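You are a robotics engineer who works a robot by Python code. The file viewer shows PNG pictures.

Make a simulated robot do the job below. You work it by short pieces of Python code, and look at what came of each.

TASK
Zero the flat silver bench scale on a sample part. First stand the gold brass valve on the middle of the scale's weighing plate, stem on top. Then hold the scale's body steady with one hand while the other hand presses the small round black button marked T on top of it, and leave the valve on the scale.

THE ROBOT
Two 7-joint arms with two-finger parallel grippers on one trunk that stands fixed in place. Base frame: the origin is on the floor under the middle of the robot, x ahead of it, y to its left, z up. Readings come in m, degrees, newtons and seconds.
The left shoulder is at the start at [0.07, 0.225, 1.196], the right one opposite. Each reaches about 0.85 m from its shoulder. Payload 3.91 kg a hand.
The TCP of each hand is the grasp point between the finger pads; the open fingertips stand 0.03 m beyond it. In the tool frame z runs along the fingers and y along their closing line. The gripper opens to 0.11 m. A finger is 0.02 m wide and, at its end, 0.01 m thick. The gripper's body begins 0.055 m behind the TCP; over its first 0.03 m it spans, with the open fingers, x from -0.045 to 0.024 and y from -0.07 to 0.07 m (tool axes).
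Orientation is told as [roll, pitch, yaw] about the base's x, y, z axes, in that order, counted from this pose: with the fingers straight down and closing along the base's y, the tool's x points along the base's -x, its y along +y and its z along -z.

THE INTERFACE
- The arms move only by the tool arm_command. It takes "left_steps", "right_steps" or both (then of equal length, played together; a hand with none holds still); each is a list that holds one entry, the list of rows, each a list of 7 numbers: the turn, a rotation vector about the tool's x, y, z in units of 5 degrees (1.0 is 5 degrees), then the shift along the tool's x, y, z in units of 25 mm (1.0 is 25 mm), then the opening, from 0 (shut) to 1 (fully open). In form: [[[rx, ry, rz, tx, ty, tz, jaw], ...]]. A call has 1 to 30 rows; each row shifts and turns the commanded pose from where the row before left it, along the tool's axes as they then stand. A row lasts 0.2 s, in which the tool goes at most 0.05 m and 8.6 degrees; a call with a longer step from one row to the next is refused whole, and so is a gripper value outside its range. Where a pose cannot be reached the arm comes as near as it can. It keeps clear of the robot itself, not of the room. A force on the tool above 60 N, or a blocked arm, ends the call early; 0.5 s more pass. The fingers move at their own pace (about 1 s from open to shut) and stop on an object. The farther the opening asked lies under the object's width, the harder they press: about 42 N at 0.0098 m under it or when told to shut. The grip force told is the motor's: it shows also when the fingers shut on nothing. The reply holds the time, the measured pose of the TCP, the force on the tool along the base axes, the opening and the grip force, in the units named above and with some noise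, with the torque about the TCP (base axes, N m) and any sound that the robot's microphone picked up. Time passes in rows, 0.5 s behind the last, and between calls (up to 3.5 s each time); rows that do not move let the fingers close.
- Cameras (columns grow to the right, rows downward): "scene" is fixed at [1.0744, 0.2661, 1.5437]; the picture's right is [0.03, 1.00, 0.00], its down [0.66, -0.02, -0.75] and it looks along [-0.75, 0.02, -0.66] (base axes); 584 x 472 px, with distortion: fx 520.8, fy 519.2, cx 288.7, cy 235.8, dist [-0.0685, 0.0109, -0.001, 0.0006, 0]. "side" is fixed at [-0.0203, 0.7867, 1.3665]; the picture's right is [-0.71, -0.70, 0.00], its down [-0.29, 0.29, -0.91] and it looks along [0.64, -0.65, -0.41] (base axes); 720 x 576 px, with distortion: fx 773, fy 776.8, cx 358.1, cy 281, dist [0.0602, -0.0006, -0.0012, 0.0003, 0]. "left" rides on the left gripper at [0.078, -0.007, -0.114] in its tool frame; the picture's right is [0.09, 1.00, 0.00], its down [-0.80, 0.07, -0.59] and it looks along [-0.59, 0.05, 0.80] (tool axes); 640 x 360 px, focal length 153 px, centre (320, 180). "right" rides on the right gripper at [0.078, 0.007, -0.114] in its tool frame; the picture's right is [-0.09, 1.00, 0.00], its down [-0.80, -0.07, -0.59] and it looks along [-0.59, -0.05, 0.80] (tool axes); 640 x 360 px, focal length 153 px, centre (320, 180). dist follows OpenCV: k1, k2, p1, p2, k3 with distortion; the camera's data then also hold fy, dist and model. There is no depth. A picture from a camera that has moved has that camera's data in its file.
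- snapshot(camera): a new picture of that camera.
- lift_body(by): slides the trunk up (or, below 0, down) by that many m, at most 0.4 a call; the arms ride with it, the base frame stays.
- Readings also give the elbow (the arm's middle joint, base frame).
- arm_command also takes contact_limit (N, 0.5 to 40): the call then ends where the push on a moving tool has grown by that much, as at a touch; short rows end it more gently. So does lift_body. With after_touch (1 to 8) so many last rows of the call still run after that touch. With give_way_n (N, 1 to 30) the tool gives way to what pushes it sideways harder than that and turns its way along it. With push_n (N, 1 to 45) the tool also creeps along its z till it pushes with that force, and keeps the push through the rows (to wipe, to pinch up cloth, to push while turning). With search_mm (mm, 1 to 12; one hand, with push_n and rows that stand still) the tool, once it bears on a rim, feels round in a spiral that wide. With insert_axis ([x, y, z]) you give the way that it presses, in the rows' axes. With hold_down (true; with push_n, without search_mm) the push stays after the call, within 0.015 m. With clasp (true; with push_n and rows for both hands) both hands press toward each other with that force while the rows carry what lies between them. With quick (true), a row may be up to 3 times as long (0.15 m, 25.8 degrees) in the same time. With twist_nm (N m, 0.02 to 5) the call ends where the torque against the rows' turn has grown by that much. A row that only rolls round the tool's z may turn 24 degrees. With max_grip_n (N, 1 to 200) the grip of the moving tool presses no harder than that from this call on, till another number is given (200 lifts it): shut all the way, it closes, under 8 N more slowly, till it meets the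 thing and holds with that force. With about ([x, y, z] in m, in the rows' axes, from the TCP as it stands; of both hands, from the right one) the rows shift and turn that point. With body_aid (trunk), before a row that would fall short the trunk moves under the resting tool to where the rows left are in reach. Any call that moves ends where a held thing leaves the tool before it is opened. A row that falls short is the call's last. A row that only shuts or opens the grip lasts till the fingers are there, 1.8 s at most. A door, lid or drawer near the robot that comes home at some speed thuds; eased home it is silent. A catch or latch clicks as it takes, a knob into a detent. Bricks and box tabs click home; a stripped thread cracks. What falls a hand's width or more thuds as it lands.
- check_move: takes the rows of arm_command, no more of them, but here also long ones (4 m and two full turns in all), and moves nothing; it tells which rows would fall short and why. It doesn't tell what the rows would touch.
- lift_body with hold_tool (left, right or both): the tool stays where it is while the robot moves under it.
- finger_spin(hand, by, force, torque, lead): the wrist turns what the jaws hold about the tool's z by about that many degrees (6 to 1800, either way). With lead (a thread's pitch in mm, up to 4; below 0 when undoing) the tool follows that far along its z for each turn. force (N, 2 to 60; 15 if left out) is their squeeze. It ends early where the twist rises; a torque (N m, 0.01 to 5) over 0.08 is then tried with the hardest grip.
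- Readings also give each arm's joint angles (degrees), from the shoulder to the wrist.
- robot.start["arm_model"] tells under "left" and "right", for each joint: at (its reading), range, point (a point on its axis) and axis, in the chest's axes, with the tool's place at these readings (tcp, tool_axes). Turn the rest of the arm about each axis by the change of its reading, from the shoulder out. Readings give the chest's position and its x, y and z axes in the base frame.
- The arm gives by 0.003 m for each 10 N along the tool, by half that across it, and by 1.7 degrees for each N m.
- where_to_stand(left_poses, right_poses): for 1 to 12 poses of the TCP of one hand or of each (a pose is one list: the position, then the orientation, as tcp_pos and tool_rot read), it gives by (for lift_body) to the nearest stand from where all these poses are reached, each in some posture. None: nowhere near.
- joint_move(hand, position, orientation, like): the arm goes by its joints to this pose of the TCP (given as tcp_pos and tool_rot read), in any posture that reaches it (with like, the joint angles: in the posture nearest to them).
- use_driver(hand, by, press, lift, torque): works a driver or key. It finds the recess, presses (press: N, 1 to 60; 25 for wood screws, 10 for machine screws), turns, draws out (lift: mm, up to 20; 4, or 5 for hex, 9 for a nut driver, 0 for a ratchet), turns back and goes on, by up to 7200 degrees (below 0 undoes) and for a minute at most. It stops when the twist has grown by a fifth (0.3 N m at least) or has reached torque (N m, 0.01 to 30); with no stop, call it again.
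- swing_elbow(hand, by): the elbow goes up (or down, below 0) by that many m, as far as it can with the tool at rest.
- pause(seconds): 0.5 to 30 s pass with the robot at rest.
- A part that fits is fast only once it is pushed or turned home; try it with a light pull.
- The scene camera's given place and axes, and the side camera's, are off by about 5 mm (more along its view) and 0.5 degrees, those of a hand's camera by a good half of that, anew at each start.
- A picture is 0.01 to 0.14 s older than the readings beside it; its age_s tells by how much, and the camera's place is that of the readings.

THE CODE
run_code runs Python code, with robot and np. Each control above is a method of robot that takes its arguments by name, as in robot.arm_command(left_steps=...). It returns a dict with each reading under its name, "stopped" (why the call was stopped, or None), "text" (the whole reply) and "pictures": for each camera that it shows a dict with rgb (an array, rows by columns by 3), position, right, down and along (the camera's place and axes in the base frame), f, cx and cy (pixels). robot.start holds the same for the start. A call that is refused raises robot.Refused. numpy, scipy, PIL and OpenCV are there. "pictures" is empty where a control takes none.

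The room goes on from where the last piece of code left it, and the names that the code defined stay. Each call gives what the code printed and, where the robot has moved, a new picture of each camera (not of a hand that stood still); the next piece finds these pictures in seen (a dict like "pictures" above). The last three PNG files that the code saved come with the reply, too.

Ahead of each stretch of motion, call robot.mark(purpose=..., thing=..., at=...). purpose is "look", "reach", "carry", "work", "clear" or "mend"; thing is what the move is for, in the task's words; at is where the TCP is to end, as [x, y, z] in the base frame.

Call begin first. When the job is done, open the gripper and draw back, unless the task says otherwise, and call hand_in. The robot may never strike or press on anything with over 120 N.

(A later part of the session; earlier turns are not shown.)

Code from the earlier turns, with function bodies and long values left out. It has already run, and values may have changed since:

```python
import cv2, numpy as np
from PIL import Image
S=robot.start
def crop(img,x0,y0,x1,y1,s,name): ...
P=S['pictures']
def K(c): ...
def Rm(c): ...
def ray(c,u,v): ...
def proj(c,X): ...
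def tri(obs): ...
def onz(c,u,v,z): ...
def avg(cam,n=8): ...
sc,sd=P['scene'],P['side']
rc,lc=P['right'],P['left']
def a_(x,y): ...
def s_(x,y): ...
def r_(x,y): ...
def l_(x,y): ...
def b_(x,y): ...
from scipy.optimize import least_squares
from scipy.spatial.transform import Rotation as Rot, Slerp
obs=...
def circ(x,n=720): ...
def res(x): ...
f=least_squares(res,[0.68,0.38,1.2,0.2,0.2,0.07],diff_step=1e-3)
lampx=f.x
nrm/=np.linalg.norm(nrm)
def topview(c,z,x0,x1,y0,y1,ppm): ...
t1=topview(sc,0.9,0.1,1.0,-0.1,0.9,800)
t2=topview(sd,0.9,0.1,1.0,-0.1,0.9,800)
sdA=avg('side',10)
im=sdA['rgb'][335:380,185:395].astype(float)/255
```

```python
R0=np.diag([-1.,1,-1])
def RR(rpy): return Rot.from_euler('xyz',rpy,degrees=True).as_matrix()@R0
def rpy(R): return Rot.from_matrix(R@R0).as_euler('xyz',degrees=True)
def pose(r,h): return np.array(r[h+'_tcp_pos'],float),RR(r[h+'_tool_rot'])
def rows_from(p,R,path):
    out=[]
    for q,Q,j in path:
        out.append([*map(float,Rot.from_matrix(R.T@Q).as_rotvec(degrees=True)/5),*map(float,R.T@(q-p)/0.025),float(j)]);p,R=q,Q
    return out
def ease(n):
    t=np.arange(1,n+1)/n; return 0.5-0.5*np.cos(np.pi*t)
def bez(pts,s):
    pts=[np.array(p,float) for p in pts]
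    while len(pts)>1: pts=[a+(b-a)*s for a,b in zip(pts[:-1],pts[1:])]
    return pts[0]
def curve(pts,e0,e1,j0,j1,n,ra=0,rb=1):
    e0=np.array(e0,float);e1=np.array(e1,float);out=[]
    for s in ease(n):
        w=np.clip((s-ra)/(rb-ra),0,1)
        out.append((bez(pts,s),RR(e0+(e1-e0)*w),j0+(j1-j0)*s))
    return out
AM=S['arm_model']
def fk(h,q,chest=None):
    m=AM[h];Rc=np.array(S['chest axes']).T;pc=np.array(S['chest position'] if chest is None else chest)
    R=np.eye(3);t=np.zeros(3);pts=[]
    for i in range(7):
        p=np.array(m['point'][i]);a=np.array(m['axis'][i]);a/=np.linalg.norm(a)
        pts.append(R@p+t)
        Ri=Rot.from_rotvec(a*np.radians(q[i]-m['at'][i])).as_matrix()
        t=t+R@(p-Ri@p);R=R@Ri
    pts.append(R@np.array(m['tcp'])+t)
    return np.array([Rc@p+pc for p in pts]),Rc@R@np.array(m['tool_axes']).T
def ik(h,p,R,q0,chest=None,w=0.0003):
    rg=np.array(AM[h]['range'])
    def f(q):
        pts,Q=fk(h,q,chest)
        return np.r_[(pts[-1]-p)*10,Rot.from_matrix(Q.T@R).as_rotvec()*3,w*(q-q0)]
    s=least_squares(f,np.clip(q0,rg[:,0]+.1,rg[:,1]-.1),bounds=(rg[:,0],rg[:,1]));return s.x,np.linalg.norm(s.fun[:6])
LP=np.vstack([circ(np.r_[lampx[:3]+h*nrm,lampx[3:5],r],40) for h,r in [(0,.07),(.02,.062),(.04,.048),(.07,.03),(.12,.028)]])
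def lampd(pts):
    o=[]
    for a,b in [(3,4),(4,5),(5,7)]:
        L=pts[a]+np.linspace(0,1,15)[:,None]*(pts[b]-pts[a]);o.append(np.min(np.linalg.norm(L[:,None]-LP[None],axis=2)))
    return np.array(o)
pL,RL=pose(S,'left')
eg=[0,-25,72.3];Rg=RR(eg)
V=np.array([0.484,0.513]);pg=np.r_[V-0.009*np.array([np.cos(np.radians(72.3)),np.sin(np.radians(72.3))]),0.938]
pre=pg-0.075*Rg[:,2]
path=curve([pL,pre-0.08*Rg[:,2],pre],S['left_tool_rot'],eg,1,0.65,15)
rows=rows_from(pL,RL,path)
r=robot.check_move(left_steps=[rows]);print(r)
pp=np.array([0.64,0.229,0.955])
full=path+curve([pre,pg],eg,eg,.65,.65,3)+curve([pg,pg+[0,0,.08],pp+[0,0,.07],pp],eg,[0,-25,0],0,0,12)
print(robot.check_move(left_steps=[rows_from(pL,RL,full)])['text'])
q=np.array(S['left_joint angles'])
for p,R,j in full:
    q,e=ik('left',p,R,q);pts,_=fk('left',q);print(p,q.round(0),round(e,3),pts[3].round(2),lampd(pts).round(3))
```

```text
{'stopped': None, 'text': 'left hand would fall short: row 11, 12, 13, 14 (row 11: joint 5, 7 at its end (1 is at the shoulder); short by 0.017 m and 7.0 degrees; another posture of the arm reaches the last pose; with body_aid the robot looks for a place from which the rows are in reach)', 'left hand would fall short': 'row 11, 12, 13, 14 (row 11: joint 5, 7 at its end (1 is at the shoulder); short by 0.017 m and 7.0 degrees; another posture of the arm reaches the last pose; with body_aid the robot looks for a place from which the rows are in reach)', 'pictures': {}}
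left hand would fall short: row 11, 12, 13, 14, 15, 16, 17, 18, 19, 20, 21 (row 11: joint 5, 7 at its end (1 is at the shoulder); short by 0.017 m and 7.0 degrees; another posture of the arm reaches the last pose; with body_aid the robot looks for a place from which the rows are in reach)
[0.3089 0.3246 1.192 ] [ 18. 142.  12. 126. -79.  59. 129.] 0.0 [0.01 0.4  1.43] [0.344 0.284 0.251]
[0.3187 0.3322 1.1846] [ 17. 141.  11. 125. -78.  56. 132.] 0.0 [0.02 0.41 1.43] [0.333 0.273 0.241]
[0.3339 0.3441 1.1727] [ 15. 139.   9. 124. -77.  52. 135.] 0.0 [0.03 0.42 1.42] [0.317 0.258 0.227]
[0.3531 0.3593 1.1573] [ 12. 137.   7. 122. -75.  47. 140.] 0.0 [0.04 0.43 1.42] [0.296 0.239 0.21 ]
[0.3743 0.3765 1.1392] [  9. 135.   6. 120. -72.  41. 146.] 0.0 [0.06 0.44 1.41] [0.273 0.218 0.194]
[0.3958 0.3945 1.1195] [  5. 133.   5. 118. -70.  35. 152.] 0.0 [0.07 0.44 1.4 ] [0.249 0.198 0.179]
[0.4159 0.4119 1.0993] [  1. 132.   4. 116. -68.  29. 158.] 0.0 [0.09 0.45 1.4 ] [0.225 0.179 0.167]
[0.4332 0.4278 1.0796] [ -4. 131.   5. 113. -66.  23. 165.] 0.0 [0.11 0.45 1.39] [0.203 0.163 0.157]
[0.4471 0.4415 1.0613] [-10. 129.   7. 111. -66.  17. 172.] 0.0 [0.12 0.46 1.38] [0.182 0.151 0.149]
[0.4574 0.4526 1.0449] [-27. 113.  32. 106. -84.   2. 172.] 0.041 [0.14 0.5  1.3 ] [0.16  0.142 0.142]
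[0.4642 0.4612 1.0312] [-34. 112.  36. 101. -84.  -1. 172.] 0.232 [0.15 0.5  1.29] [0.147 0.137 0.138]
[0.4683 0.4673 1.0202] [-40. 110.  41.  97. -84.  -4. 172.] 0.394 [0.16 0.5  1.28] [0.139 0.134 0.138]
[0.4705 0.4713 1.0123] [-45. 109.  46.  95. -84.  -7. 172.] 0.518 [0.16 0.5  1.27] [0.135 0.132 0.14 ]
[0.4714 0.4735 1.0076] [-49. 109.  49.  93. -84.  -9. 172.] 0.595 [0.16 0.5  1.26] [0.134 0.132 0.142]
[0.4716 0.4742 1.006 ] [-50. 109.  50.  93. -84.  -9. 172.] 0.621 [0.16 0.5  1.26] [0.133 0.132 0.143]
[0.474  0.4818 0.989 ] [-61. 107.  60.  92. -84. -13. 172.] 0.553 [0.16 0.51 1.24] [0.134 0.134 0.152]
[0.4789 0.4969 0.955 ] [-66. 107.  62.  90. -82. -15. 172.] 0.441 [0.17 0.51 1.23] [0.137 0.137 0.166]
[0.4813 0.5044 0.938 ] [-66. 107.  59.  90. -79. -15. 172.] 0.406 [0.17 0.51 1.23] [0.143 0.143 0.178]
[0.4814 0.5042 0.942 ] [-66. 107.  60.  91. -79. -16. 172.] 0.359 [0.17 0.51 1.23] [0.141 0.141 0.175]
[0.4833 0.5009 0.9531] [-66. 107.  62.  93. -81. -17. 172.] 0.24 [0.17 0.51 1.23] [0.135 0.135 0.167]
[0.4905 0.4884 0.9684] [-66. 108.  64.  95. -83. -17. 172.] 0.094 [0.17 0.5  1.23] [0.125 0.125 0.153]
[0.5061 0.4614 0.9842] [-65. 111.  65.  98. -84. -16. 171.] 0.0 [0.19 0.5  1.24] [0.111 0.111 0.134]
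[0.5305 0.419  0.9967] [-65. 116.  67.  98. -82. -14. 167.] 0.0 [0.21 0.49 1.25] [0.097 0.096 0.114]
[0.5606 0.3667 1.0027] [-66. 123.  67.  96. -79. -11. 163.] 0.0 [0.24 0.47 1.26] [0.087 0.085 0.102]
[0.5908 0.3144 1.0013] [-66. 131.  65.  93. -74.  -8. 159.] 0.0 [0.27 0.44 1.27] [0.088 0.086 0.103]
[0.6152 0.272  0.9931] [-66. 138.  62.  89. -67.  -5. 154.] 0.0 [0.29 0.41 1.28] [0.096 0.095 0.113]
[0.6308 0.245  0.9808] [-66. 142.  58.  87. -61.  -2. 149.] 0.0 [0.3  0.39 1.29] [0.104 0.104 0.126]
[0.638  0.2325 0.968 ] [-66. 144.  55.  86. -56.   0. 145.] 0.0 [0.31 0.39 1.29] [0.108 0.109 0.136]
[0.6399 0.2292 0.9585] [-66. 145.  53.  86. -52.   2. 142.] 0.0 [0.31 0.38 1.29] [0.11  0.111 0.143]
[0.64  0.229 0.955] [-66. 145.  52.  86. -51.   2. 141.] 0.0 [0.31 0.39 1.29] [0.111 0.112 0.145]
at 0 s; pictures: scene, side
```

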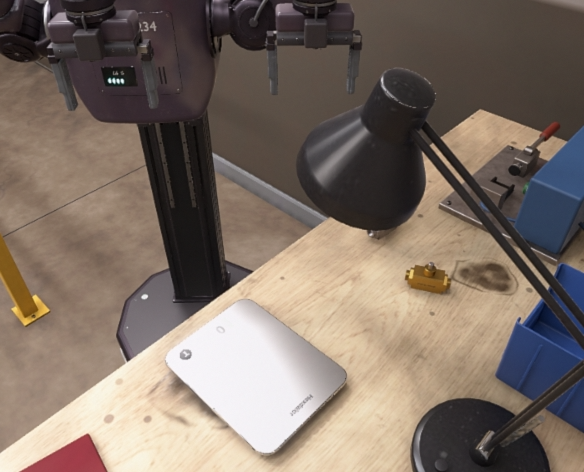

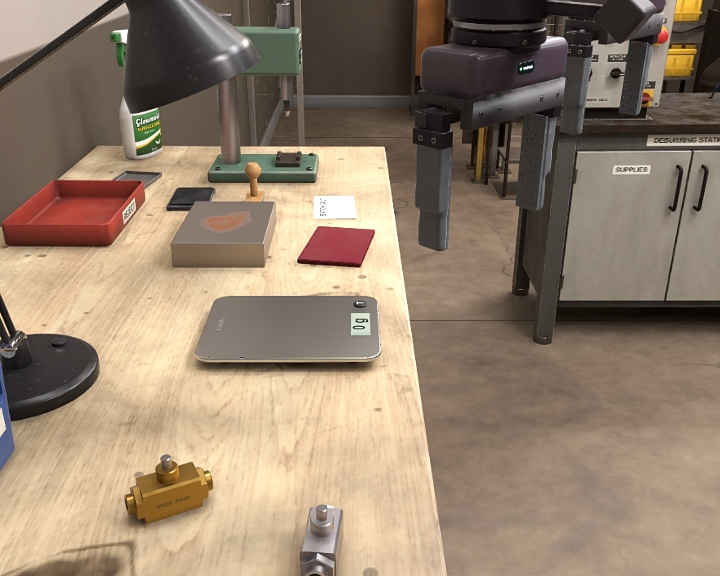

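```python
def sim(h,full,q,show=True,chest=None):
    for p,R,j in full:
        q,e=ik(h,p,R,q,chest);pts,_=fk(h,q,chest)
        if show: print(p.round(3),q.round(0),round(e,3),pts[3].round(2),pts[4].round(2),lampd(pts).round(3))
    return q
for eg,ep in (([0,-32,-17.7],[0,-32,0]),([0,30,-107.7],[0,30,-170])):
    Rg=RR(eg);hz=Rg[:2,2]/np.linalg.norm(Rg[:2,2])
    pg=np.r_[V-0.012*hz,0.936];pre=pg-0.075*Rg[:,2]
    pp=np.array([0.635,0.229,0.954])
    full=curve([pL,pre-0.06*Rg[:,2],pre],S['left_tool_rot'],eg,1,1,8)+curve([pre,pg],eg,eg,1,1,2)+curve([pg,pg+[0,0,.07],[0.5,0.26,1.0],pp+[0,0,.04],pp],eg,ep,0,0,14)
    print(robot.check_move(left_steps=[rows_from(pL,RL,full)])['text'])
    sim('left',full,np.array(S['left_joint angles']))
Image.fromarray(lc['rgb']).resize((640*2,360*2),Image.BICUBIC).save('c.png')
```

```text
every row is in reach
[0.313 0.338 1.184] [ 19. 141.   9. 125. -79.  56. 127.] 0.0 [0.01 0.41 1.42] [0.27 0.29 1.41] [0.336 0.278 0.247]
[0.333 0.381 1.154] [ 20. 137.  -1. 124. -75.  47. 121.] 0.0 [0.01 0.43 1.41] [0.28 0.34 1.39] [0.31  0.259 0.232]
[0.36  0.434 1.114] [ 21. 131. -13. 119. -68.  36. 112.] 0.0 [0.02 0.45 1.38] [0.3  0.4  1.36] [0.286 0.247 0.226]
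[0.387 0.482 1.074] [ 22. 126. -24. 114. -59.  29. 103.] 0.0 [0.02 0.47 1.36] [0.3  0.46 1.32] [0.278 0.25  0.236]
[0.409 0.513 1.04 ] [ 24. 121. -33. 109. -50.  25.  95.] 0.0 [0.03 0.49 1.34] [0.31 0.5  1.28] [0.285 0.265 0.254]
[0.424 0.527 1.017] [ 25. 118. -40. 106. -43.  24.  90.] 0.0 [0.03 0.5  1.32] [0.3  0.53 1.25] [0.297 0.279 0.269]
[0.432 0.529 1.004] [ 27. 117. -44. 105. -37.  24.  88.] 0.0 [0.03 0.5  1.31] [0.3  0.54 1.23] [0.306 0.288 0.277]
[0.435 0.529 1.   ] [ 27. 116. -45. 105. -36.  24.  87.] 0.0 [0.03 0.5  1.31] [0.3  0.54 1.22] [0.309 0.291 0.279]
[0.454 0.523 0.968] [ 24. 110. -43. 102. -36.  20.  85.] 0.0 [0.05 0.51 1.28] [0.32 0.54 1.19] [0.294 0.283 0.279]
[0.473 0.517 0.936] [ 21. 102. -39.  98. -39.  15.  82.] 0.0 [0.07 0.52 1.25] [0.34 0.54 1.16] [0.283 0.279 0.279]
[0.473 0.516 0.939] [ 21. 103. -39.  98. -39.  15.  83.] 0.0 [0.07 0.52 1.25] [0.34 0.54 1.16] [0.282 0.277 0.277]
[0.473 0.513 0.949] [ 22. 103. -39.  99. -40.  15.  84.] 0.0 [0.06 0.52 1.26] [0.34 0.53 1.17] [0.278 0.271 0.27 ]
[0.475 0.501 0.961] [ 23. 104. -37. 102. -42.  13.  87.] 0.0 [0.06 0.52 1.26] [0.34 0.52 1.18] [0.268 0.257 0.256]
[0.48  0.474 0.974] [ 23. 103. -33. 106. -45.  10.  92.] 0.0 [0.06 0.52 1.26] [0.34 0.5  1.2 ] [0.251 0.235 0.234]
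[0.491 0.433 0.985] [ 24.  97. -27. 110. -54.   2.  96.] 0.0 [0.08 0.52 1.23] [0.35 0.46 1.21] [0.225 0.206 0.205]
[0.509 0.382 0.991] [ 35.  82. -26. 111. -69. -10. 101.] 0.0 [0.11 0.52 1.16] [0.38 0.42 1.22] [0.191 0.177 0.177]
[0.534 0.331 0.993] [ 46.  68. -32. 109. -80. -21. 108.] 0.0 [0.17 0.5  1.12] [0.41 0.38 1.22] [0.152 0.149 0.156]
[0.562 0.287 0.991] [ 54.  58. -38. 104. -84. -29. 113.] 0.0 [0.22 0.47 1.11] [0.44 0.34 1.22] [0.121 0.121 0.146]
[0.59  0.257 0.985] [ 59.  50. -44.  98. -84. -33. 116.] 0.0 [0.25 0.45 1.1 ] [0.47 0.3  1.21] [0.102 0.102 0.144]
[0.612 0.24  0.978] [ 61.  45. -46.  93. -83. -37. 116.] 0.0 [0.27 0.43 1.1 ] [0.5  0.29 1.2 ] [0.094 0.094 0.147]
[0.627 0.232 0.969] [ 62.  42. -48.  89. -81. -39. 115.] 0.0 [0.28 0.42 1.1 ] [0.51 0.28 1.19] [0.094 0.094 0.152]
[0.633 0.23  0.961] [ 62.  41. -49.  87. -79. -40. 114.] 0.0 [0.28 0.41 1.1 ] [0.52 0.28 1.18] [0.098 0.098 0.157]
[0.635 0.229 0.956] [ 61.  41. -49.  86. -78. -40. 114.] 0.0 [0.28 0.41 1.09] [0.52 0.27 1.18] [0.102 0.102 0.162]
[0.635 0.229 0.954] [ 61.  41. -49.  86. -78. -41. 114.] 0.0 [0.28 0.41 1.09] [0.52 0.27 1.17] [0.103 0.103 0.164]
every row is in reach
[0.317 0.331 1.184] [ 15. 143.  11. 124. -78.  58. 124.] 0.0 [0.03 0.4  1.43] [0.28 0.28 1.41] [0.327 0.268 0.24 ]
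[0.348 0.354 1.155] [  6. 145.   7. 119. -73.  54. 110.] 0.0 [0.07 0.4  1.44] [0.33 0.3  1.39] [0.272 0.218 0.202]
[0.387 0.385 1.116] [ -8. 147.   6. 111. -70.  49.  90.] 0.0 [0.13 0.39 1.44] [0.39 0.32 1.35] [0.201 0.155 0.152]
[0.424 0.416 1.075] [-21. 147.   9. 103. -71.  40.  69.] 0.0 [0.18 0.39 1.42] [0.43 0.32 1.31] [0.139 0.106 0.106]
[0.449 0.44  1.042] [-29. 147.  10. 101. -68.  29.  52.] 0.0 [0.21 0.39 1.41] [0.45 0.32 1.27] [0.111 0.094 0.094]
[0.463 0.456 1.018] [-30. 147.   8. 104. -62.  18.  40.] 0.0 [0.21 0.39 1.4 ] [0.44 0.33 1.25] [0.117 0.11  0.113]
[0.468 0.464 1.005] [-29. 146.   5. 108. -57.  10.  32.] 0.0 [0.21 0.39 1.4 ] [0.43 0.33 1.23] [0.132 0.129 0.134]
[0.469 0.466 1.001] [-29. 146.   4. 109. -55.   7.  29.] 0.0 [0.21 0.39 1.4 ] [0.42 0.33 1.23] [0.139 0.136 0.143]
[0.475 0.484 0.968] [-34. 144.   2. 106. -52.   4.  28.] 0.0 [0.22 0.4  1.39] [0.43 0.35 1.2 ] [0.137 0.137 0.159]
[0.48  0.502 0.936] [-40. 143.   2. 102. -48.   1.  27.] 0.0 [0.24 0.41 1.37] [0.44 0.37 1.16] [0.144 0.144 0.18 ]
[0.48  0.501 0.939] [-39. 143.   2. 102. -48.   1.  26.] 0.0 [0.24 0.41 1.37] [0.44 0.37 1.17] [0.144 0.144 0.178]
[0.481 0.498 0.949] [-37. 143.   1. 104. -47.   1.  24.] 0.0 [0.23 0.41 1.38] [0.43 0.37 1.18] [0.143 0.143 0.173]
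[0.482 0.487 0.961] [-34. 143.   1. 106. -47.   1.  22.] 0.0 [0.22 0.4  1.38] [0.43 0.36 1.19] [0.143 0.143 0.166]
[0.487 0.461 0.974] [-31. 145.   2. 109. -47.   1.  20.] 0.0 [0.22 0.4  1.39] [0.42 0.35 1.2 ] [0.145 0.145 0.159]
[0.496 0.422 0.985] [-31. 147.   6. 112. -47.   1.  19.] 0.0 [0.22 0.39 1.4 ] [0.42 0.31 1.21] [0.149 0.147 0.153]
[0.513 0.374 0.991] [-34. 147.  15. 113. -51.   0.  17.] 0.0 [0.23 0.38 1.4 ] [0.42 0.28 1.22] [0.154 0.148 0.151]
[0.536 0.326 0.993] [-40. 147.  25. 110. -55.  -1.  13.] 0.0 [0.25 0.38 1.38] [0.44 0.24 1.22] [0.158 0.15  0.153]
[0.564 0.285 0.991] [-47. 147.  36. 105. -59.  -3.   7.] 0.0 [0.27 0.38 1.36] [0.46 0.21 1.22] [0.159 0.153 0.156]
[0.591 0.256 0.985] [-54. 147.  44.  99. -60.  -5.  -2.] 0.0 [0.29 0.38 1.34] [0.48 0.2  1.22] [0.153 0.151 0.158]
[0.613 0.24  0.978] [-60. 147.  49.  94. -59.  -6. -10.] 0.0 [0.3  0.38 1.32] [0.5  0.19 1.21] [0.144 0.146 0.159]
[0.627 0.232 0.969] [-63. 147.  50.  92. -57.  -7. -17.] 0.0 [0.31 0.38 1.3 ] [0.51 0.2  1.2 ] [0.137 0.141 0.16 ]
[0.633 0.23  0.961] [-63. 147.  50.  90. -53.  -6. -21.] 0.0 [0.31 0.38 1.3 ] [0.51 0.2  1.19] [0.134 0.137 0.163]
[0.635 0.229 0.956] [-64. 146.  49.  90. -52.  -6. -24.] 0.0 [0.31 0.38 1.3 ] [0.51 0.21 1.19] [0.133 0.136 0.165]
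[0.635 0.229 0.954] [-64. 146.  49.  90. -51.  -6. -24.] 0.0 [0.31 0.38 1.3 ] [0.51 0.21 1.19] [0.132 0.136 0.166]
at 0 s; pictures: scene, side, c.png
```

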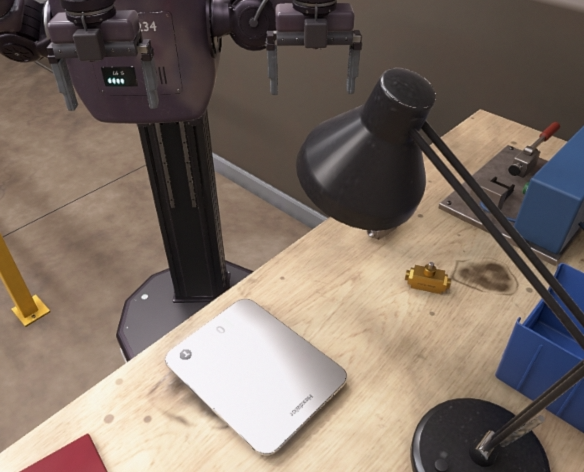

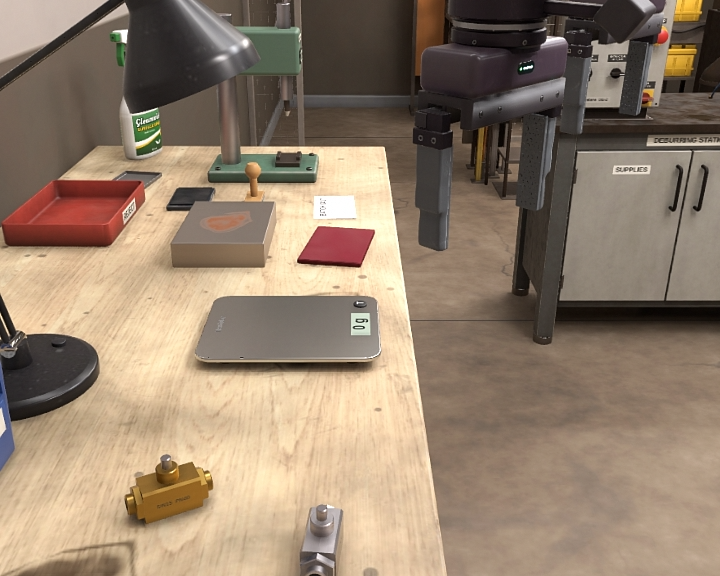

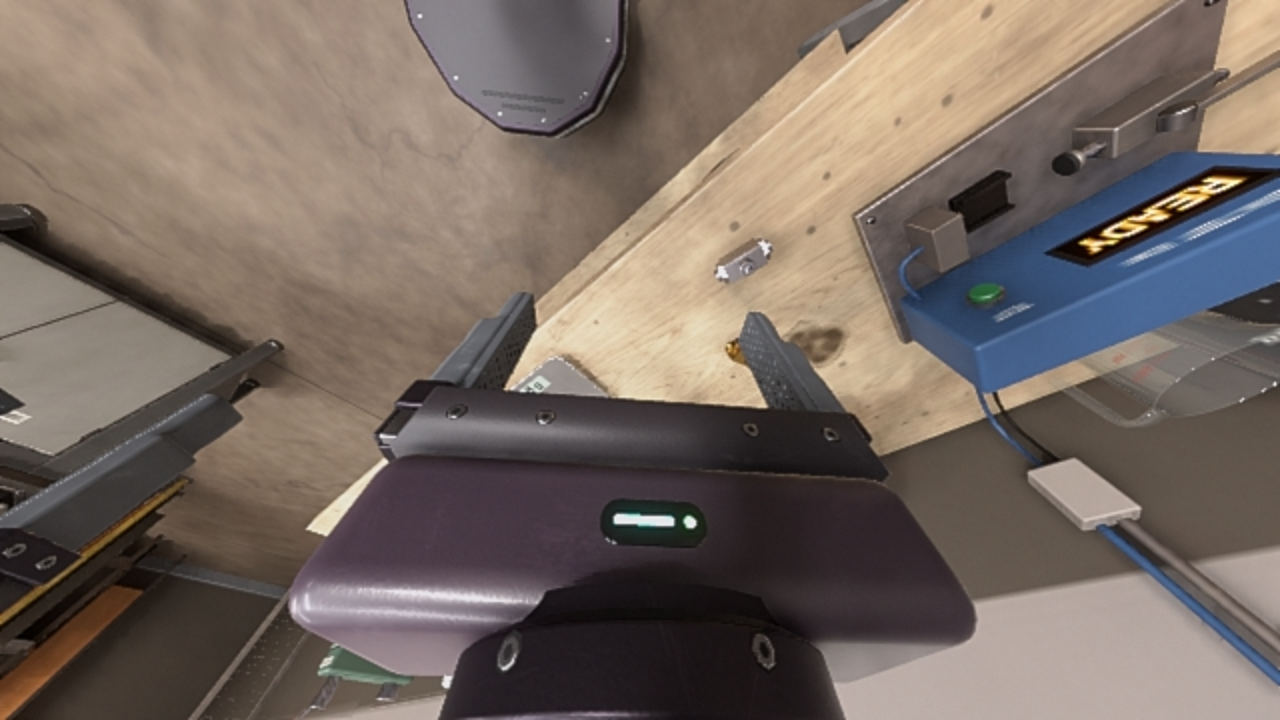

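```python
eg=[0,30,-107.7];Rg=RR(eg);hz=Rg[:2,2]/np.linalg.norm(Rg[:2,2])
pg=np.r_[V-0.011*hz,0.936];pre=pg-0.07*Rg[:,2]
def ease(n,a=0.3):
    t=(np.arange(n*20)+.5)/(n*20);v=np.minimum(1,np.minimum(t,1-t)/a);s=np.cumsum(v);return (s/s[-1])[19::20]
path=curve([pL,[0.33,0.38,1.10],[0.43,0.44,1.03],pre],S['left_tool_rot'],eg,1,0.6,20)
rows=rows_from(pL,RL,path)
print(np.linalg.norm(np.array(rows)[:,:3],axis=1).max()*5,np.linalg.norm(np.array(rows)[:,3:6],axis=1).max()*25)
print(robot.check_move(left_steps=[rows])['text'])
sim('left',path,np.array(S['left_joint angles']))
```

```text
7.990269599512857 24.213385314255127
every row is in reach
[0.306 0.323 1.193] [ 18. 143.  12. 126. -79.  60. 128.] 0.0 [0.01 0.4  1.43] [0.27 0.27 1.42] [0.346 0.285 0.254]
[0.307 0.326 1.188] [ 18. 143.  11. 126. -79.  59. 126.] 0.0 [0.02 0.4  1.43] [0.27 0.28 1.42] [0.34  0.28  0.251]
[0.31  0.331 1.18 ] [ 16. 143.  10. 126. -78.  58. 122.] 0.0 [0.02 0.4  1.43] [0.28 0.28 1.41] [0.33  0.271 0.247]
[0.314 0.339 1.168] [ 14. 143.   8. 125. -77.  57. 117.] 0.0 [0.03 0.4  1.43] [0.29 0.29 1.4 ] [0.315 0.258 0.239]
[0.321 0.348 1.154] [ 11. 143.   7. 124. -75.  55. 111.] 0.0 [0.04 0.4  1.44] [0.3  0.29 1.39] [0.296 0.242 0.229]
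[0.33  0.359 1.137] [  7. 144.   5. 123. -73.  52. 104.] 0.0 [0.06 0.4  1.44] [0.32 0.3  1.37] [0.273 0.221 0.214]
[0.342 0.371 1.12 ] [  2. 145.   4. 121. -71.  50.  96.] 0.0 [0.08 0.39 1.44] [0.34 0.31 1.36] [0.247 0.2   0.197]
[0.354 0.383 1.103] [ -3. 147.   3. 119. -68.  47.  89.] 0.0 [0.1  0.39 1.45] [0.36 0.31 1.34] [0.223 0.18  0.179]
[0.368 0.395 1.087] [ -8. 147.   3. 116. -67.  43.  81.] 0.0 [0.13 0.39 1.44] [0.37 0.31 1.32] [0.201 0.162 0.162]
[0.382 0.406 1.073] [-13. 147.   4. 114. -67.  40.  74.] 0.0 [0.15 0.39 1.44] [0.39 0.32 1.31] [0.18  0.147 0.147]
[0.396 0.417 1.059] [-17. 147.   5. 112. -67.  36.  67.] 0.0 [0.16 0.39 1.43] [0.4  0.32 1.29] [0.163 0.135 0.135]
[0.41  0.428 1.046] [-21. 147.   6. 110. -66.  31.  60.] 0.0 [0.18 0.39 1.42] [0.42 0.32 1.28] [0.149 0.127 0.127]
[0.424 0.437 1.034] [-24. 147.   6. 109. -65.  27.  53.] 0.0 [0.19 0.39 1.42] [0.42 0.32 1.27] [0.138 0.123 0.123]
[0.437 0.446 1.023] [-26. 147.   6. 108. -63.  22.  47.] 0.0 [0.2  0.39 1.41] [0.43 0.32 1.25] [0.132 0.123 0.123]
[0.449 0.454 1.014] [-28. 147.   6. 108. -61.  17.  42.] 0.0 [0.21 0.39 1.41] [0.43 0.33 1.24] [0.131 0.124 0.127]
[0.457 0.46  1.007] [-29. 147.   5. 108. -58.  14.  37.] 0.0 [0.21 0.39 1.41] [0.43 0.33 1.23] [0.132 0.127 0.132]
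[0.463 0.464 1.002] [-29. 147.   4. 108. -56.  11.  34.] 0.0 [0.21 0.39 1.41] [0.43 0.33 1.23] [0.134 0.131 0.137]
[0.467 0.467 0.999] [-29. 147.   3. 109. -54.   9.  32.] 0.0 [0.21 0.39 1.41] [0.43 0.34 1.22] [0.136 0.134 0.141]
[0.469 0.469 0.997] [-29. 147.   3. 109. -54.   7.  30.] 0.0 [0.21 0.39 1.41] [0.42 0.34 1.22] [0.137 0.136 0.144]
[0.47  0.469 0.997] [-29. 147.   2. 109. -53.   7.  30.] 0.0 [0.21 0.39 1.41] [0.42 0.34 1.22] [0.138 0.136 0.144]
at 0 s; pictures: scene, side
```

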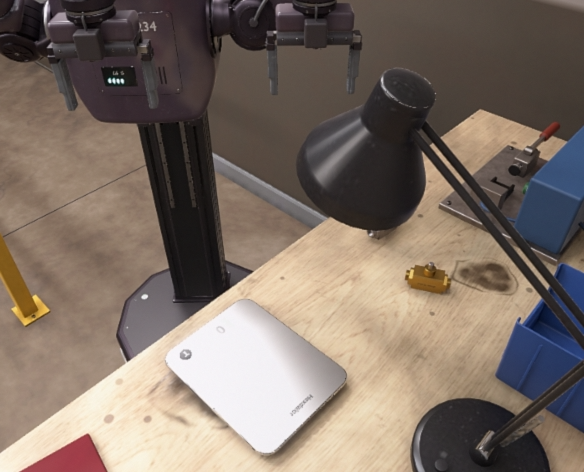

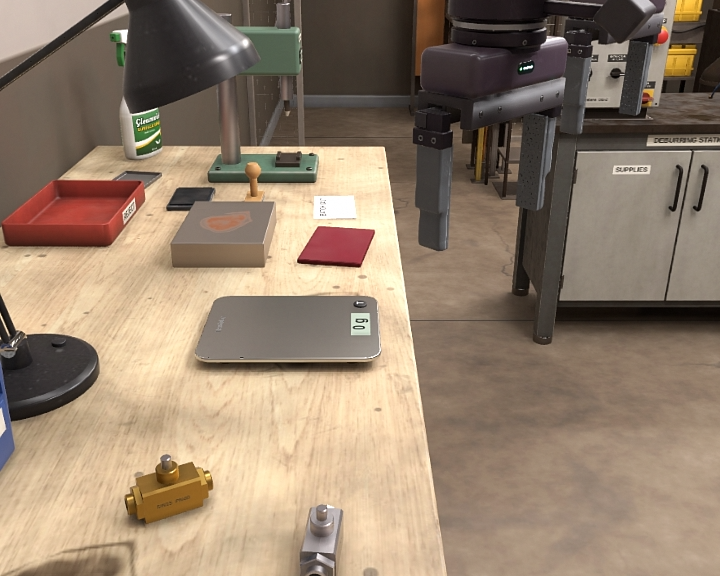

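```python
robot.mark(purpose="reach",thing="gold brass valve",at=[float(x) for x in pg])
r=robot.arm_command(left_steps=[rows]);print(r['text']);r1=r
print(pre)
```

```text
clock: 5.2
left_tcp_pos: [0.4675, 0.4683, 0.9983]
left_tool_rot: [-0.1, 30.1, -107.8]
left_contact_force: [-0.3, 0.9, 0.0]
left_wrist_torque: [0.0, 0.03, -0.01]
left_finger_gap: 0.0656
left_finger_force: 0.0
left_joint angles: [-30.0, 135.2, 12.3, 109.0, -66.2, 0.4, 24.6]
left_elbow: [0.1928, 0.4355, 1.3713]
right_tcp_pos: [0.3753, 0.0254, 1.2122]
right_tool_rot: [-0.1, 0.1, 0.1]
right_contact_force: [-0.7, -0.1, -0.1]
right_wrist_torque: [-0.03, 0.0, -0.03]
right_finger_gap: 0.1101
right_finger_force: 0.0
right_joint angles: [147.0, 7.7, -102.2, 93.7, -83.8, 55.9, 172.8]
right_elbow: [0.2351, -0.2466, 1.4445]
left joints allow a turn about the tool's z of: [200.0, -150.0]
trunk travel left (down, up): [-0.691, 0.249]
chest position: [0.0037, 0.0021, 1.1956]
chest axes: [[1.0, 0.0, -0.0034], [0.0, 1.0, -0.0018], [0.0034, 0.0018, 1.0]]
[0.47   0.4692 0.9966]
at 5 s; pictures: scene, left, side
```

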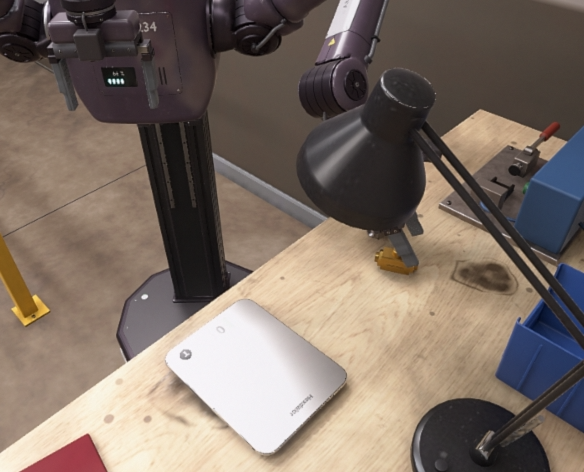

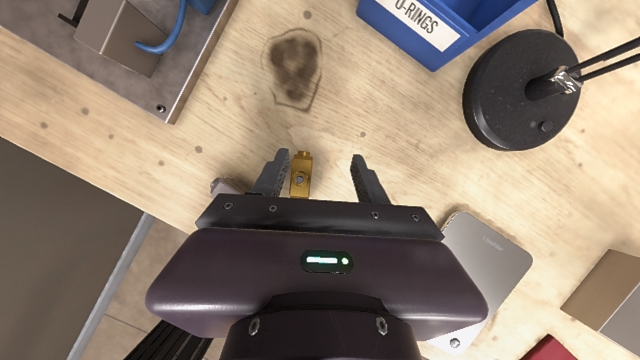

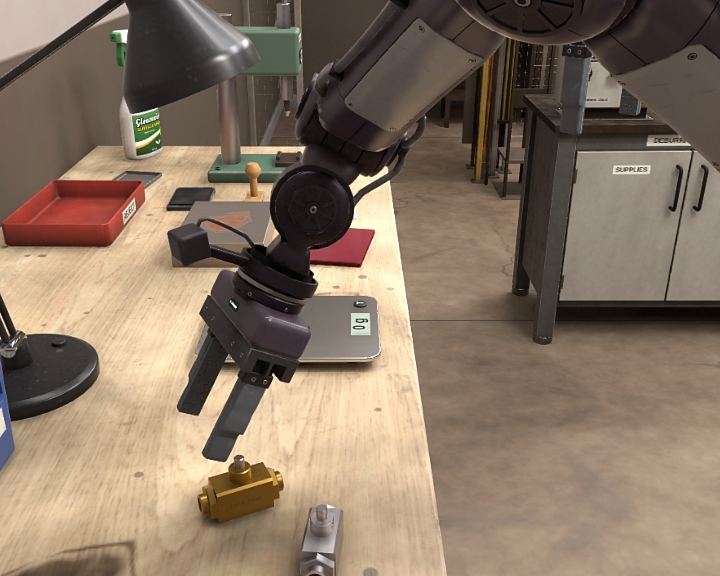

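```python
sc1,sd1,lc1=avg('scene',3),avg('side',3),avg('left',3)
for k,c in (('scene',sc1),('side',sd1),('left',lc1)):
    d=np.abs(c['rgb'].astype(int)-r1['pictures'][k]['rgb']).max(2) if k in r1['pictures'] else np.abs(c['rgb'].astype(int)-seen[k]['rgb']).max(2)
    print(k,(d>50).sum())
crop(sc1['rgb'],362,228,432,283,14,'a.png')
crop(sd1['rgb'],180,435,300,535,8,'b.png')
crop(lc1['rgb'],260,135,380,215,10,'c.png')
```

```text
scene 0
side 0
left 0
at 5 s; pictures: a.png, b.png, c.png
```

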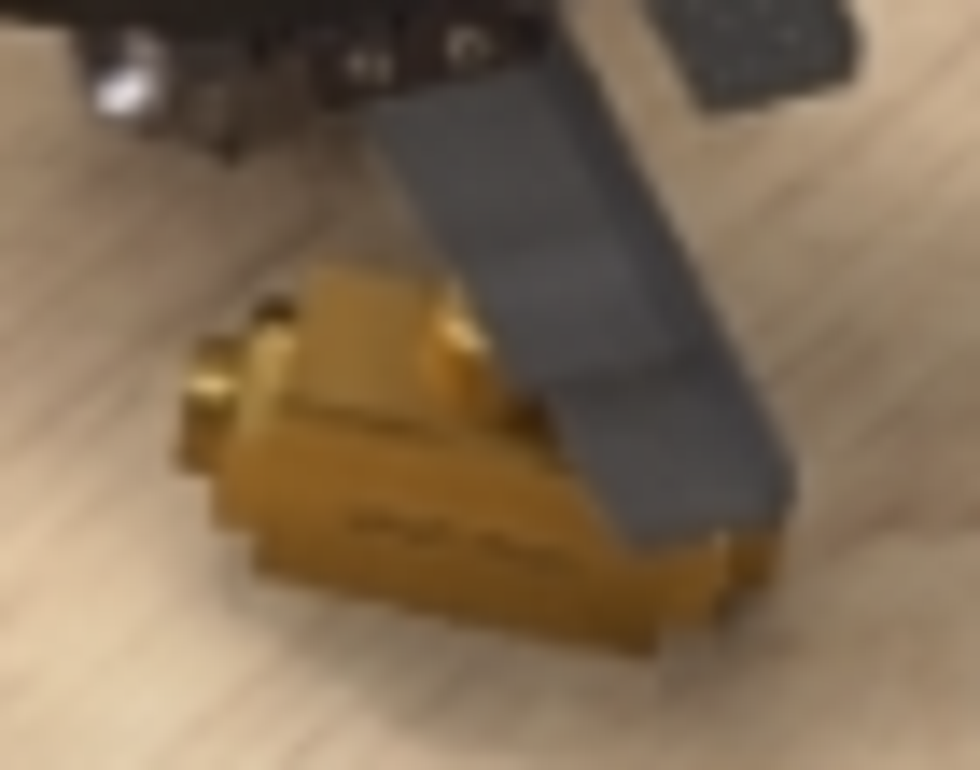

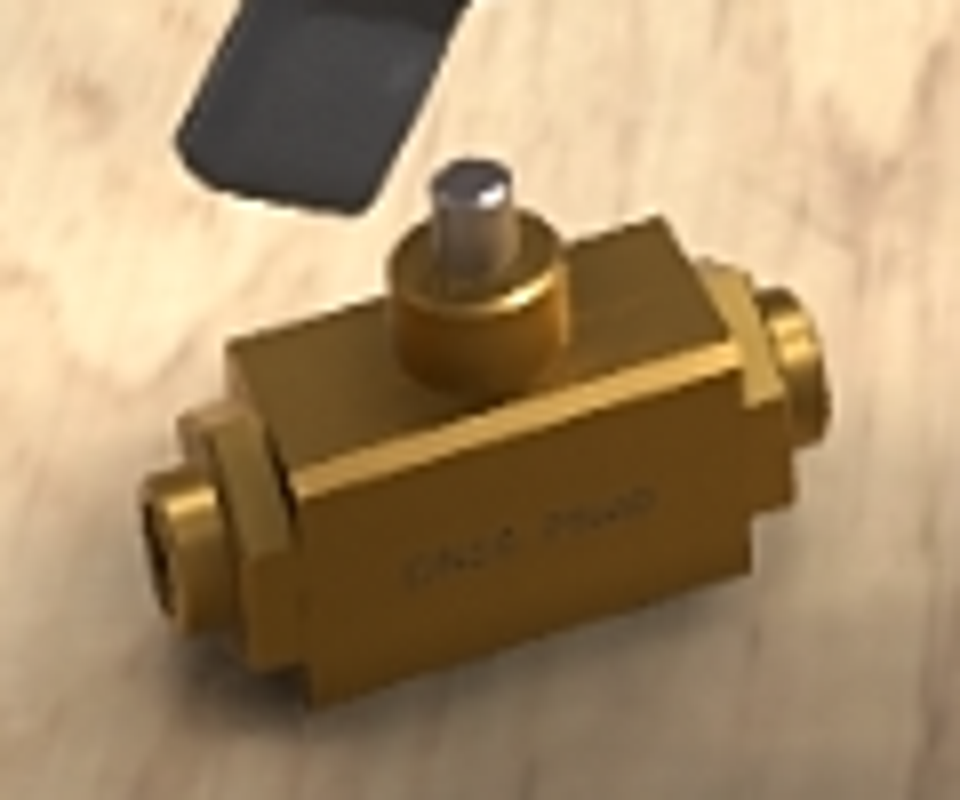

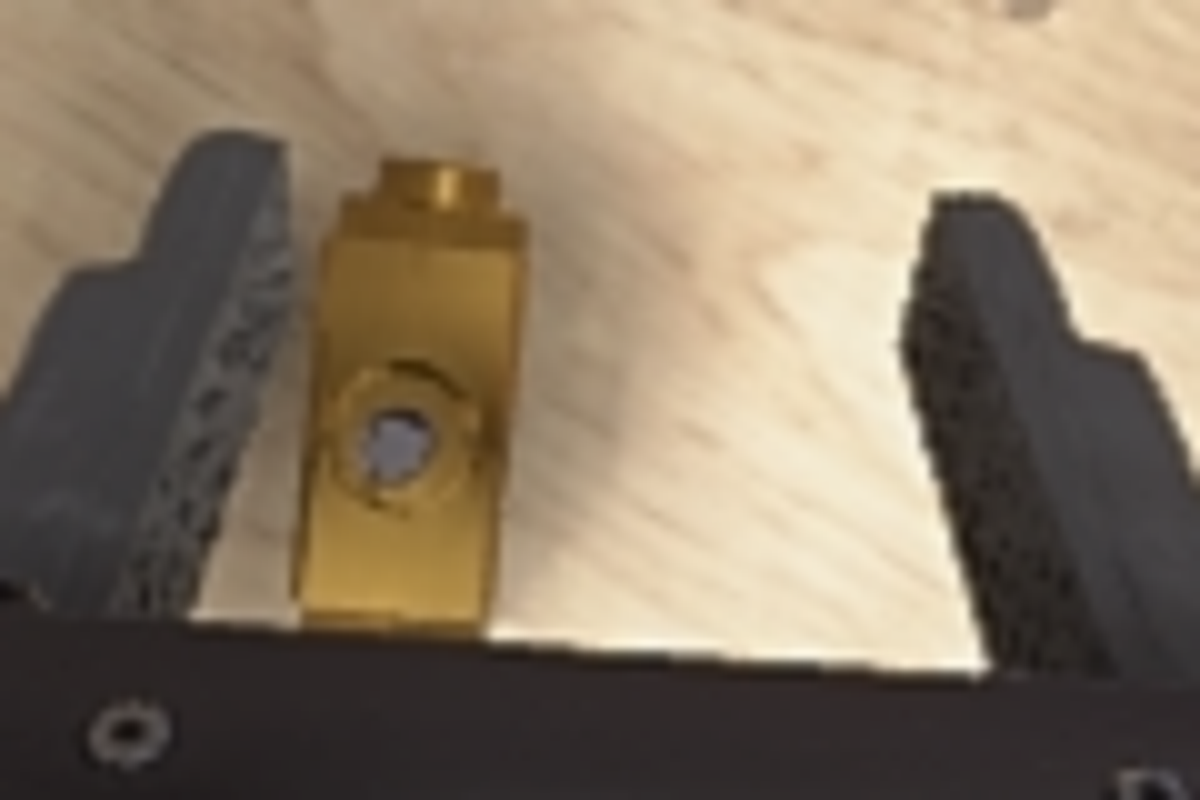

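```python
def a1(x,y): return ('scene',sc1,362+x/14-.5,228+y/14-.5)
def s1(x,y): return ('side',sd1,180+x/8-.5,435+y/8-.5)
def l1(x,y): return ('left',lc1,260+x/10-.5,135+y/10-.5)
def blob(n,c,u,v,rad=5):
    g=c['rgb'].astype(float).mean(2)
    for _ in range(3):
        x0,y0=int(round(u)),int(round(v));w=g[y0-rad:y0+rad+1,x0-rad:x0+rad+1]
        d=np.clip((np.percentile(w,75)+w.min())/2-w,0,None);yy,xx=np.mgrid[y0-rad:y0+rad+1,x0-rad:x0+rad+1]
        u,v=(d*xx).sum()/d.sum(),(d*yy).sum()/d.sum()
    return (n,c,u,v)
N=lambda n,o:(n,*o)
PT={
'stem':[s1(472,183),l1(393,447)],
'A':[a1(312,265),s1(727,340),l1(303,607)],
'B':[s1(287,472),l1(333,235)],
'C':[s1(226,345),l1(515,251)],
'D':[s1(662,216),l1(480,622),a1(283,400)],
'stem0':[N('scene',a_(508,195)),N('side',s_(446,142)),N('right',r_(348,797))],
'button':[('scene',sc,150+179/5-.5,285+346/5-.5),('side',sd,180+901/5-.5,280+116/5-.5),blob('left',lc1,455,343,7),blob('right',rc,356,185,3)],
'kA':[N('right',r_(330,102)),N('left',l_(764,78)),blob('left',lc1,198,149)],
'kB':[blob('side',sd,378,409),N('left',l_(349,366)),blob('scene',sc,282,278,3)],
'kC':[blob('scene',sc,432,313,3),blob('left',lc1,362,134),blob('side',sd1,139,474),N('left',l_(759,529)),N('right',r_(98,898))],
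'kD':[blob('scene',sc,420,216,3),N('left',l_(992,90)),N('right',r_(738,42))],
'sstem':[('side',sd,321.5,507.5),N('right',r_(512,266)),N('left',l_(803,208))],
'kE':[blob('scene',sc,109,418),blob('side',sd,362,276.5,4)],
'kF':[blob('scene',sc,147,419),blob('side',sd,336,287,4)],
'kG':[blob('scene',sc,529,290,3),blob('left',lc1,307,15)],
}
for k,o in PT.items():
    X,e=tri([x[1:] for x in o]);print(k,X,np.round(np.array(e)*1000,1))
p1,R1=pose(r1,'left');g=0.0328
FP=[(p1+R1@[.01,-g,.03],l1(287,137)),(p1+R1@[.01,g,.03],l1(935,192)),(p1+R1@[-.01,g,.03],l1(900,335)),(p1+R1@[.01,-g,.03],s1(175,145)),(p1+R1@[-.01,-g,.03],a1(705,115)),(p1+R1@[.01,-g,.03],a1(858,82))]
for X,o in FP: print(o[0],proj(o[1],X)[0]-o[2:])
crop(lc1['rgb'],410,200,550,360,6,'a.png')
```

```text
stem [0.4421 0.4678 0.9526] [0. 0.]
A [0.421  0.4499 0.9361] [2.6 2.2 2.7]
B [0.4391 0.4954 0.932 ] [0.4 0.4]
C [0.4616 0.4877 0.9317] [0.2 0.2]
D [0.4434 0.442  0.9358] [1.7 2.3 1.9]
stem0 [0.4848 0.5117 0.9539] [4.1 1.5 4.6]
button [0.6256 0.1296 0.919 ] [4.5 4.1 5.8 4.7]
kA [0.3053 0.495  0.8651] [14.9 41.6 55.1]
kB [0.4567 0.2727 0.9038] [2.2 2.2 0.9]
kC [0.5449 0.5077 0.9011] [4.9 0.9 2.4 3.5 3.1]
kD [0.3014 0.5396 0.9041] [6.3 2.9 3.8]
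sstem [0.3435 0.4578 0.9502] [2.6 1.  2.7]
kE [0.7149 0.0359 0.9046] [1.4 1.4]
kF [0.7158 0.0882 0.9046] [1.4 1.4]
kG [0.5022 0.6828 0.9056] [4. 4.]
left [1.4613 1.6139]
left [0.6421 1.2974]
left [0.2063 3.1933]
side [ 2.0043 -3.01  ]
scene [-3.4374  4.9707]
scene [-2.8992  4.7313]
at 5 s; pictures: a.png
```

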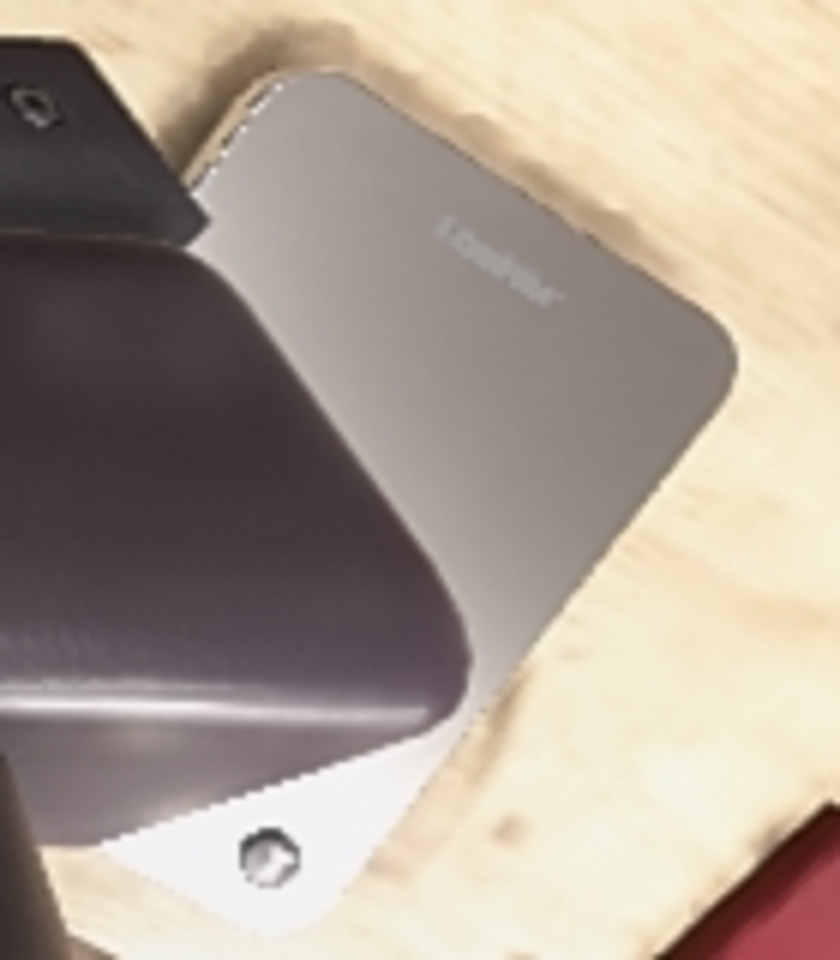

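```python
PT['kD'].append(PT['kA'].pop());PT['kA'].append(('side',sd,370.5,571.5))
PT['button'][2]=('left',lc1,410+269/6-.5,200+857/6-.5)
PT['logo']=[('scene',sc,150+757/5-.5,285+600/5-.5),('side',sd,180+202/5-.5,280+220/5-.5),('left',lc1,410+497/6-.5,200+263/6-.5)]
CN=['scene','side','left','right']
def corr(n,c,x):
    d=x[6*CN.index(n):][:6];R=Rm(c);o=dict(c);o['position']=np.array(c['position'])+R.T@d[:3]
    R2=Rot.from_rotvec(d[3:]).as_matrix()@R;o['right'],o['down'],o['along']=R2;return o
def BA(PT,FP):
    keys=list(PT);X0=np.array([tri([o[1:] for o in PT[k]])[0] for k in keys])
    sig=np.r_[[.004,.004,.008],[.007]*3,[.004,.004,.008],[.007]*3,[.002,.002,.004],[.004]*3,[.002,.002,.004],[.004]*3]
    def f(x):
        r=[x[:24]/sig];X=x[25:].reshape(-1,3)
        for k,Xk in zip(keys,X):
            for n,c,u,v in PT[k]: r.append((proj(corr(n,c,x),Xk)[0]-[u,v])/0.6)
            if k[0]=='k': r.append([(Xk[2]-x[24])/0.0003])
        for Xk,(n,c,u,v) in FP: r.append((proj(corr(n,c,x),Xk)[0]-[u,v])/0.9)
        return np.concatenate(r)
    s=least_squares(f,np.r_[np.zeros(24),0.9,X0.ravel()],x_scale=0.005,loss='soft_l1')
    print('rms',np.sqrt(np.mean(s.fun**2)),'max',np.abs(s.fun).max(),'bench',s.x[24]);print(s.x[:24].reshape(4,6))
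    return s.x[:24],dict(zip(keys,s.x[25:].reshape(-1,3))),s.x[24]
cx_,XP,zb=BA(PT,FP)
for k,v in XP.items(): print(k,v)
d=(XP['B']-XP['A']+XP['C']-XP['D']);print(np.degrees(np.arctan2(d[1],d[0])),np.mean([XP[k] for k in 'ABCD'],0))
```

```text
rms 0.4826989521916245 max 2.1784113926083943 bench 0.9003374443845822
[[ 0.0001  0.0019  0.0065  0.0052  0.0032 -0.0032]
 [-0.0006 -0.0013  0.0055  0.0032 -0.0037 -0.0033]
 [ 0.0004  0.0012 -0.0016  0.0035 -0.0009 -0.0012]
 [ 0.0005  0.0007  0.0003  0.001  -0.0013  0.0003]]
stem [0.4418 0.4656 0.9524]
A [0.4226 0.4465 0.9316]
B [0.4389 0.4934 0.9321]
C [0.4615 0.4854 0.9315]
D [0.4451 0.4381 0.9312]
stem0 [0.4872 0.5089 0.9523]
button [0.6256 0.1283 0.9197]
kA [0.3072 0.4415 0.9004]
kB [0.4598 0.2703 0.9003]
kC [0.5469 0.506  0.9003]
kD [0.3035 0.54   0.9004]
sstem [0.3442 0.4584 0.9521]
kE [0.7148 0.0326 0.9003]
kF [0.716  0.0848 0.9003]
kG [0.5038 0.6809 0.9003]
logo [0.7109 0.2906 0.9188]
70.87882088661996 [0.442  0.4658 0.9316]
at 5 s; pictures: none, as the robot has not moved
```

```python
s=robot.snapshot(camera='left');print(s['text']);print(s['pictures']['left']['position'],lc1['position'],r1['pictures'].get('left',{}).get('position'))
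V=np.array([0.442,0.4657]);eg=[0,30,-109.1];Rg=RR(eg);hz=Rg[:2,2]/np.linalg.norm(Rg[:2,2]);pg=np.r_[V-0.010*hz,0.936]
path=curve([p1,pg-0.04*Rg[:,2]+[0,0,0.02],pg],r1['left_tool_rot'],eg,.6,.6,7)
print(robot.check_move(left_steps=[rows_from(p1,R1,path)])['text'])
for p,R,j in path: print(p,(p-pg)@Rg[:,1])
```

```text
taken
[0.4639 0.4826 1.1351] [0.4639 0.4826 1.1351] None
every row is in reach
[0.4642 0.4654 0.9974] 0.02104128369346098
[0.4554 0.4582 0.9935] 0.015087452275912471
[0.446  0.4516 0.9848] 0.008425379461226495
[0.4401 0.4491 0.972 ] 0.0036814140076201
[0.4378 0.4508 0.9555] 0.0008781462267770374
[0.4382 0.4545 0.9412] 5.488413917354109e-05
[0.4387 0.4563 0.936 ] 0.0
at 5 s; pictures: scene, side
```

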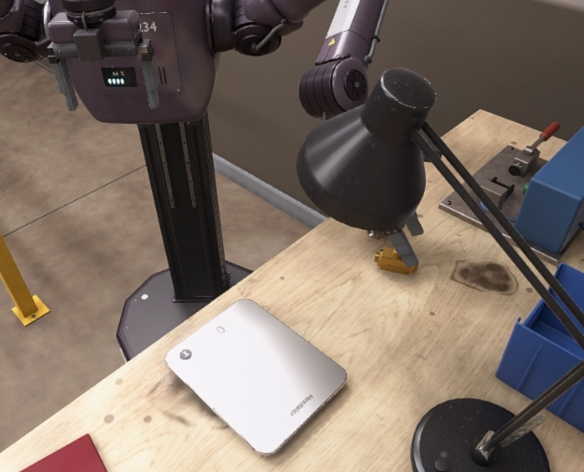

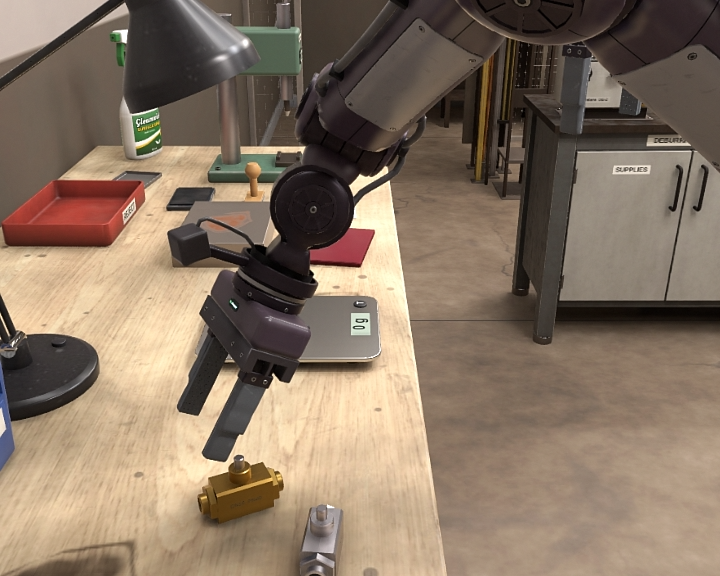

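```python
robot.mark(purpose="reach",thing="gold brass valve",at=[float(x) for x in pg])
r=robot.arm_command(left_steps=[rows_from(p1,R1,path)]);print(r['text']);r2=r;print(pg)
lc2=avg('left',2);crop(lc2['rgb'],260,110,380,215,8,'c.png')
```

```text
clock: 7.0
left_tcp_pos: [0.4397, 0.4559, 0.9332]
left_tool_rot: [0.3, 30.1, -109.1]
left_contact_force: [0.1, 1.1, -0.2]
left_wrist_torque: [0.01, 0.04, -0.01]
left_finger_gap: 0.0656
left_finger_force: 0.1
left_joint angles: [-36.3, 132.6, 10.7, 114.7, -61.3, -9.2, 29.5]
left_elbow: [0.2079, 0.4442, 1.3506]
right_tcp_pos: [0.3755, 0.0253, 1.2121]
right_tool_rot: [-0.1, 0.1, 0.1]
right_contact_force: [1.1, 0.1, -0.4]
right_wrist_torque: [0.01, 0.01, 0.02]
right_finger_gap: 0.1101
right_finger_force: 0.0
right_joint angles: [147.0, 7.7, -102.2, 93.8, -83.8, 55.9, 172.9]
right_elbow: [0.2351, -0.2466, 1.4445]
left joints allow a turn about the tool's z of: [200.0, -150.0]
trunk travel left (down, up): [-0.691, 0.249]
chest position: [0.0039, 0.0021, 1.1956]
chest axes: [[1.0, 0.0, -0.0035], [0.0, 1.0, -0.0017], [0.0035, 0.0017, 1.0]]
[0.4387 0.4563 0.936 ]
at 7 s; pictures: scene, left, side, c.png
```

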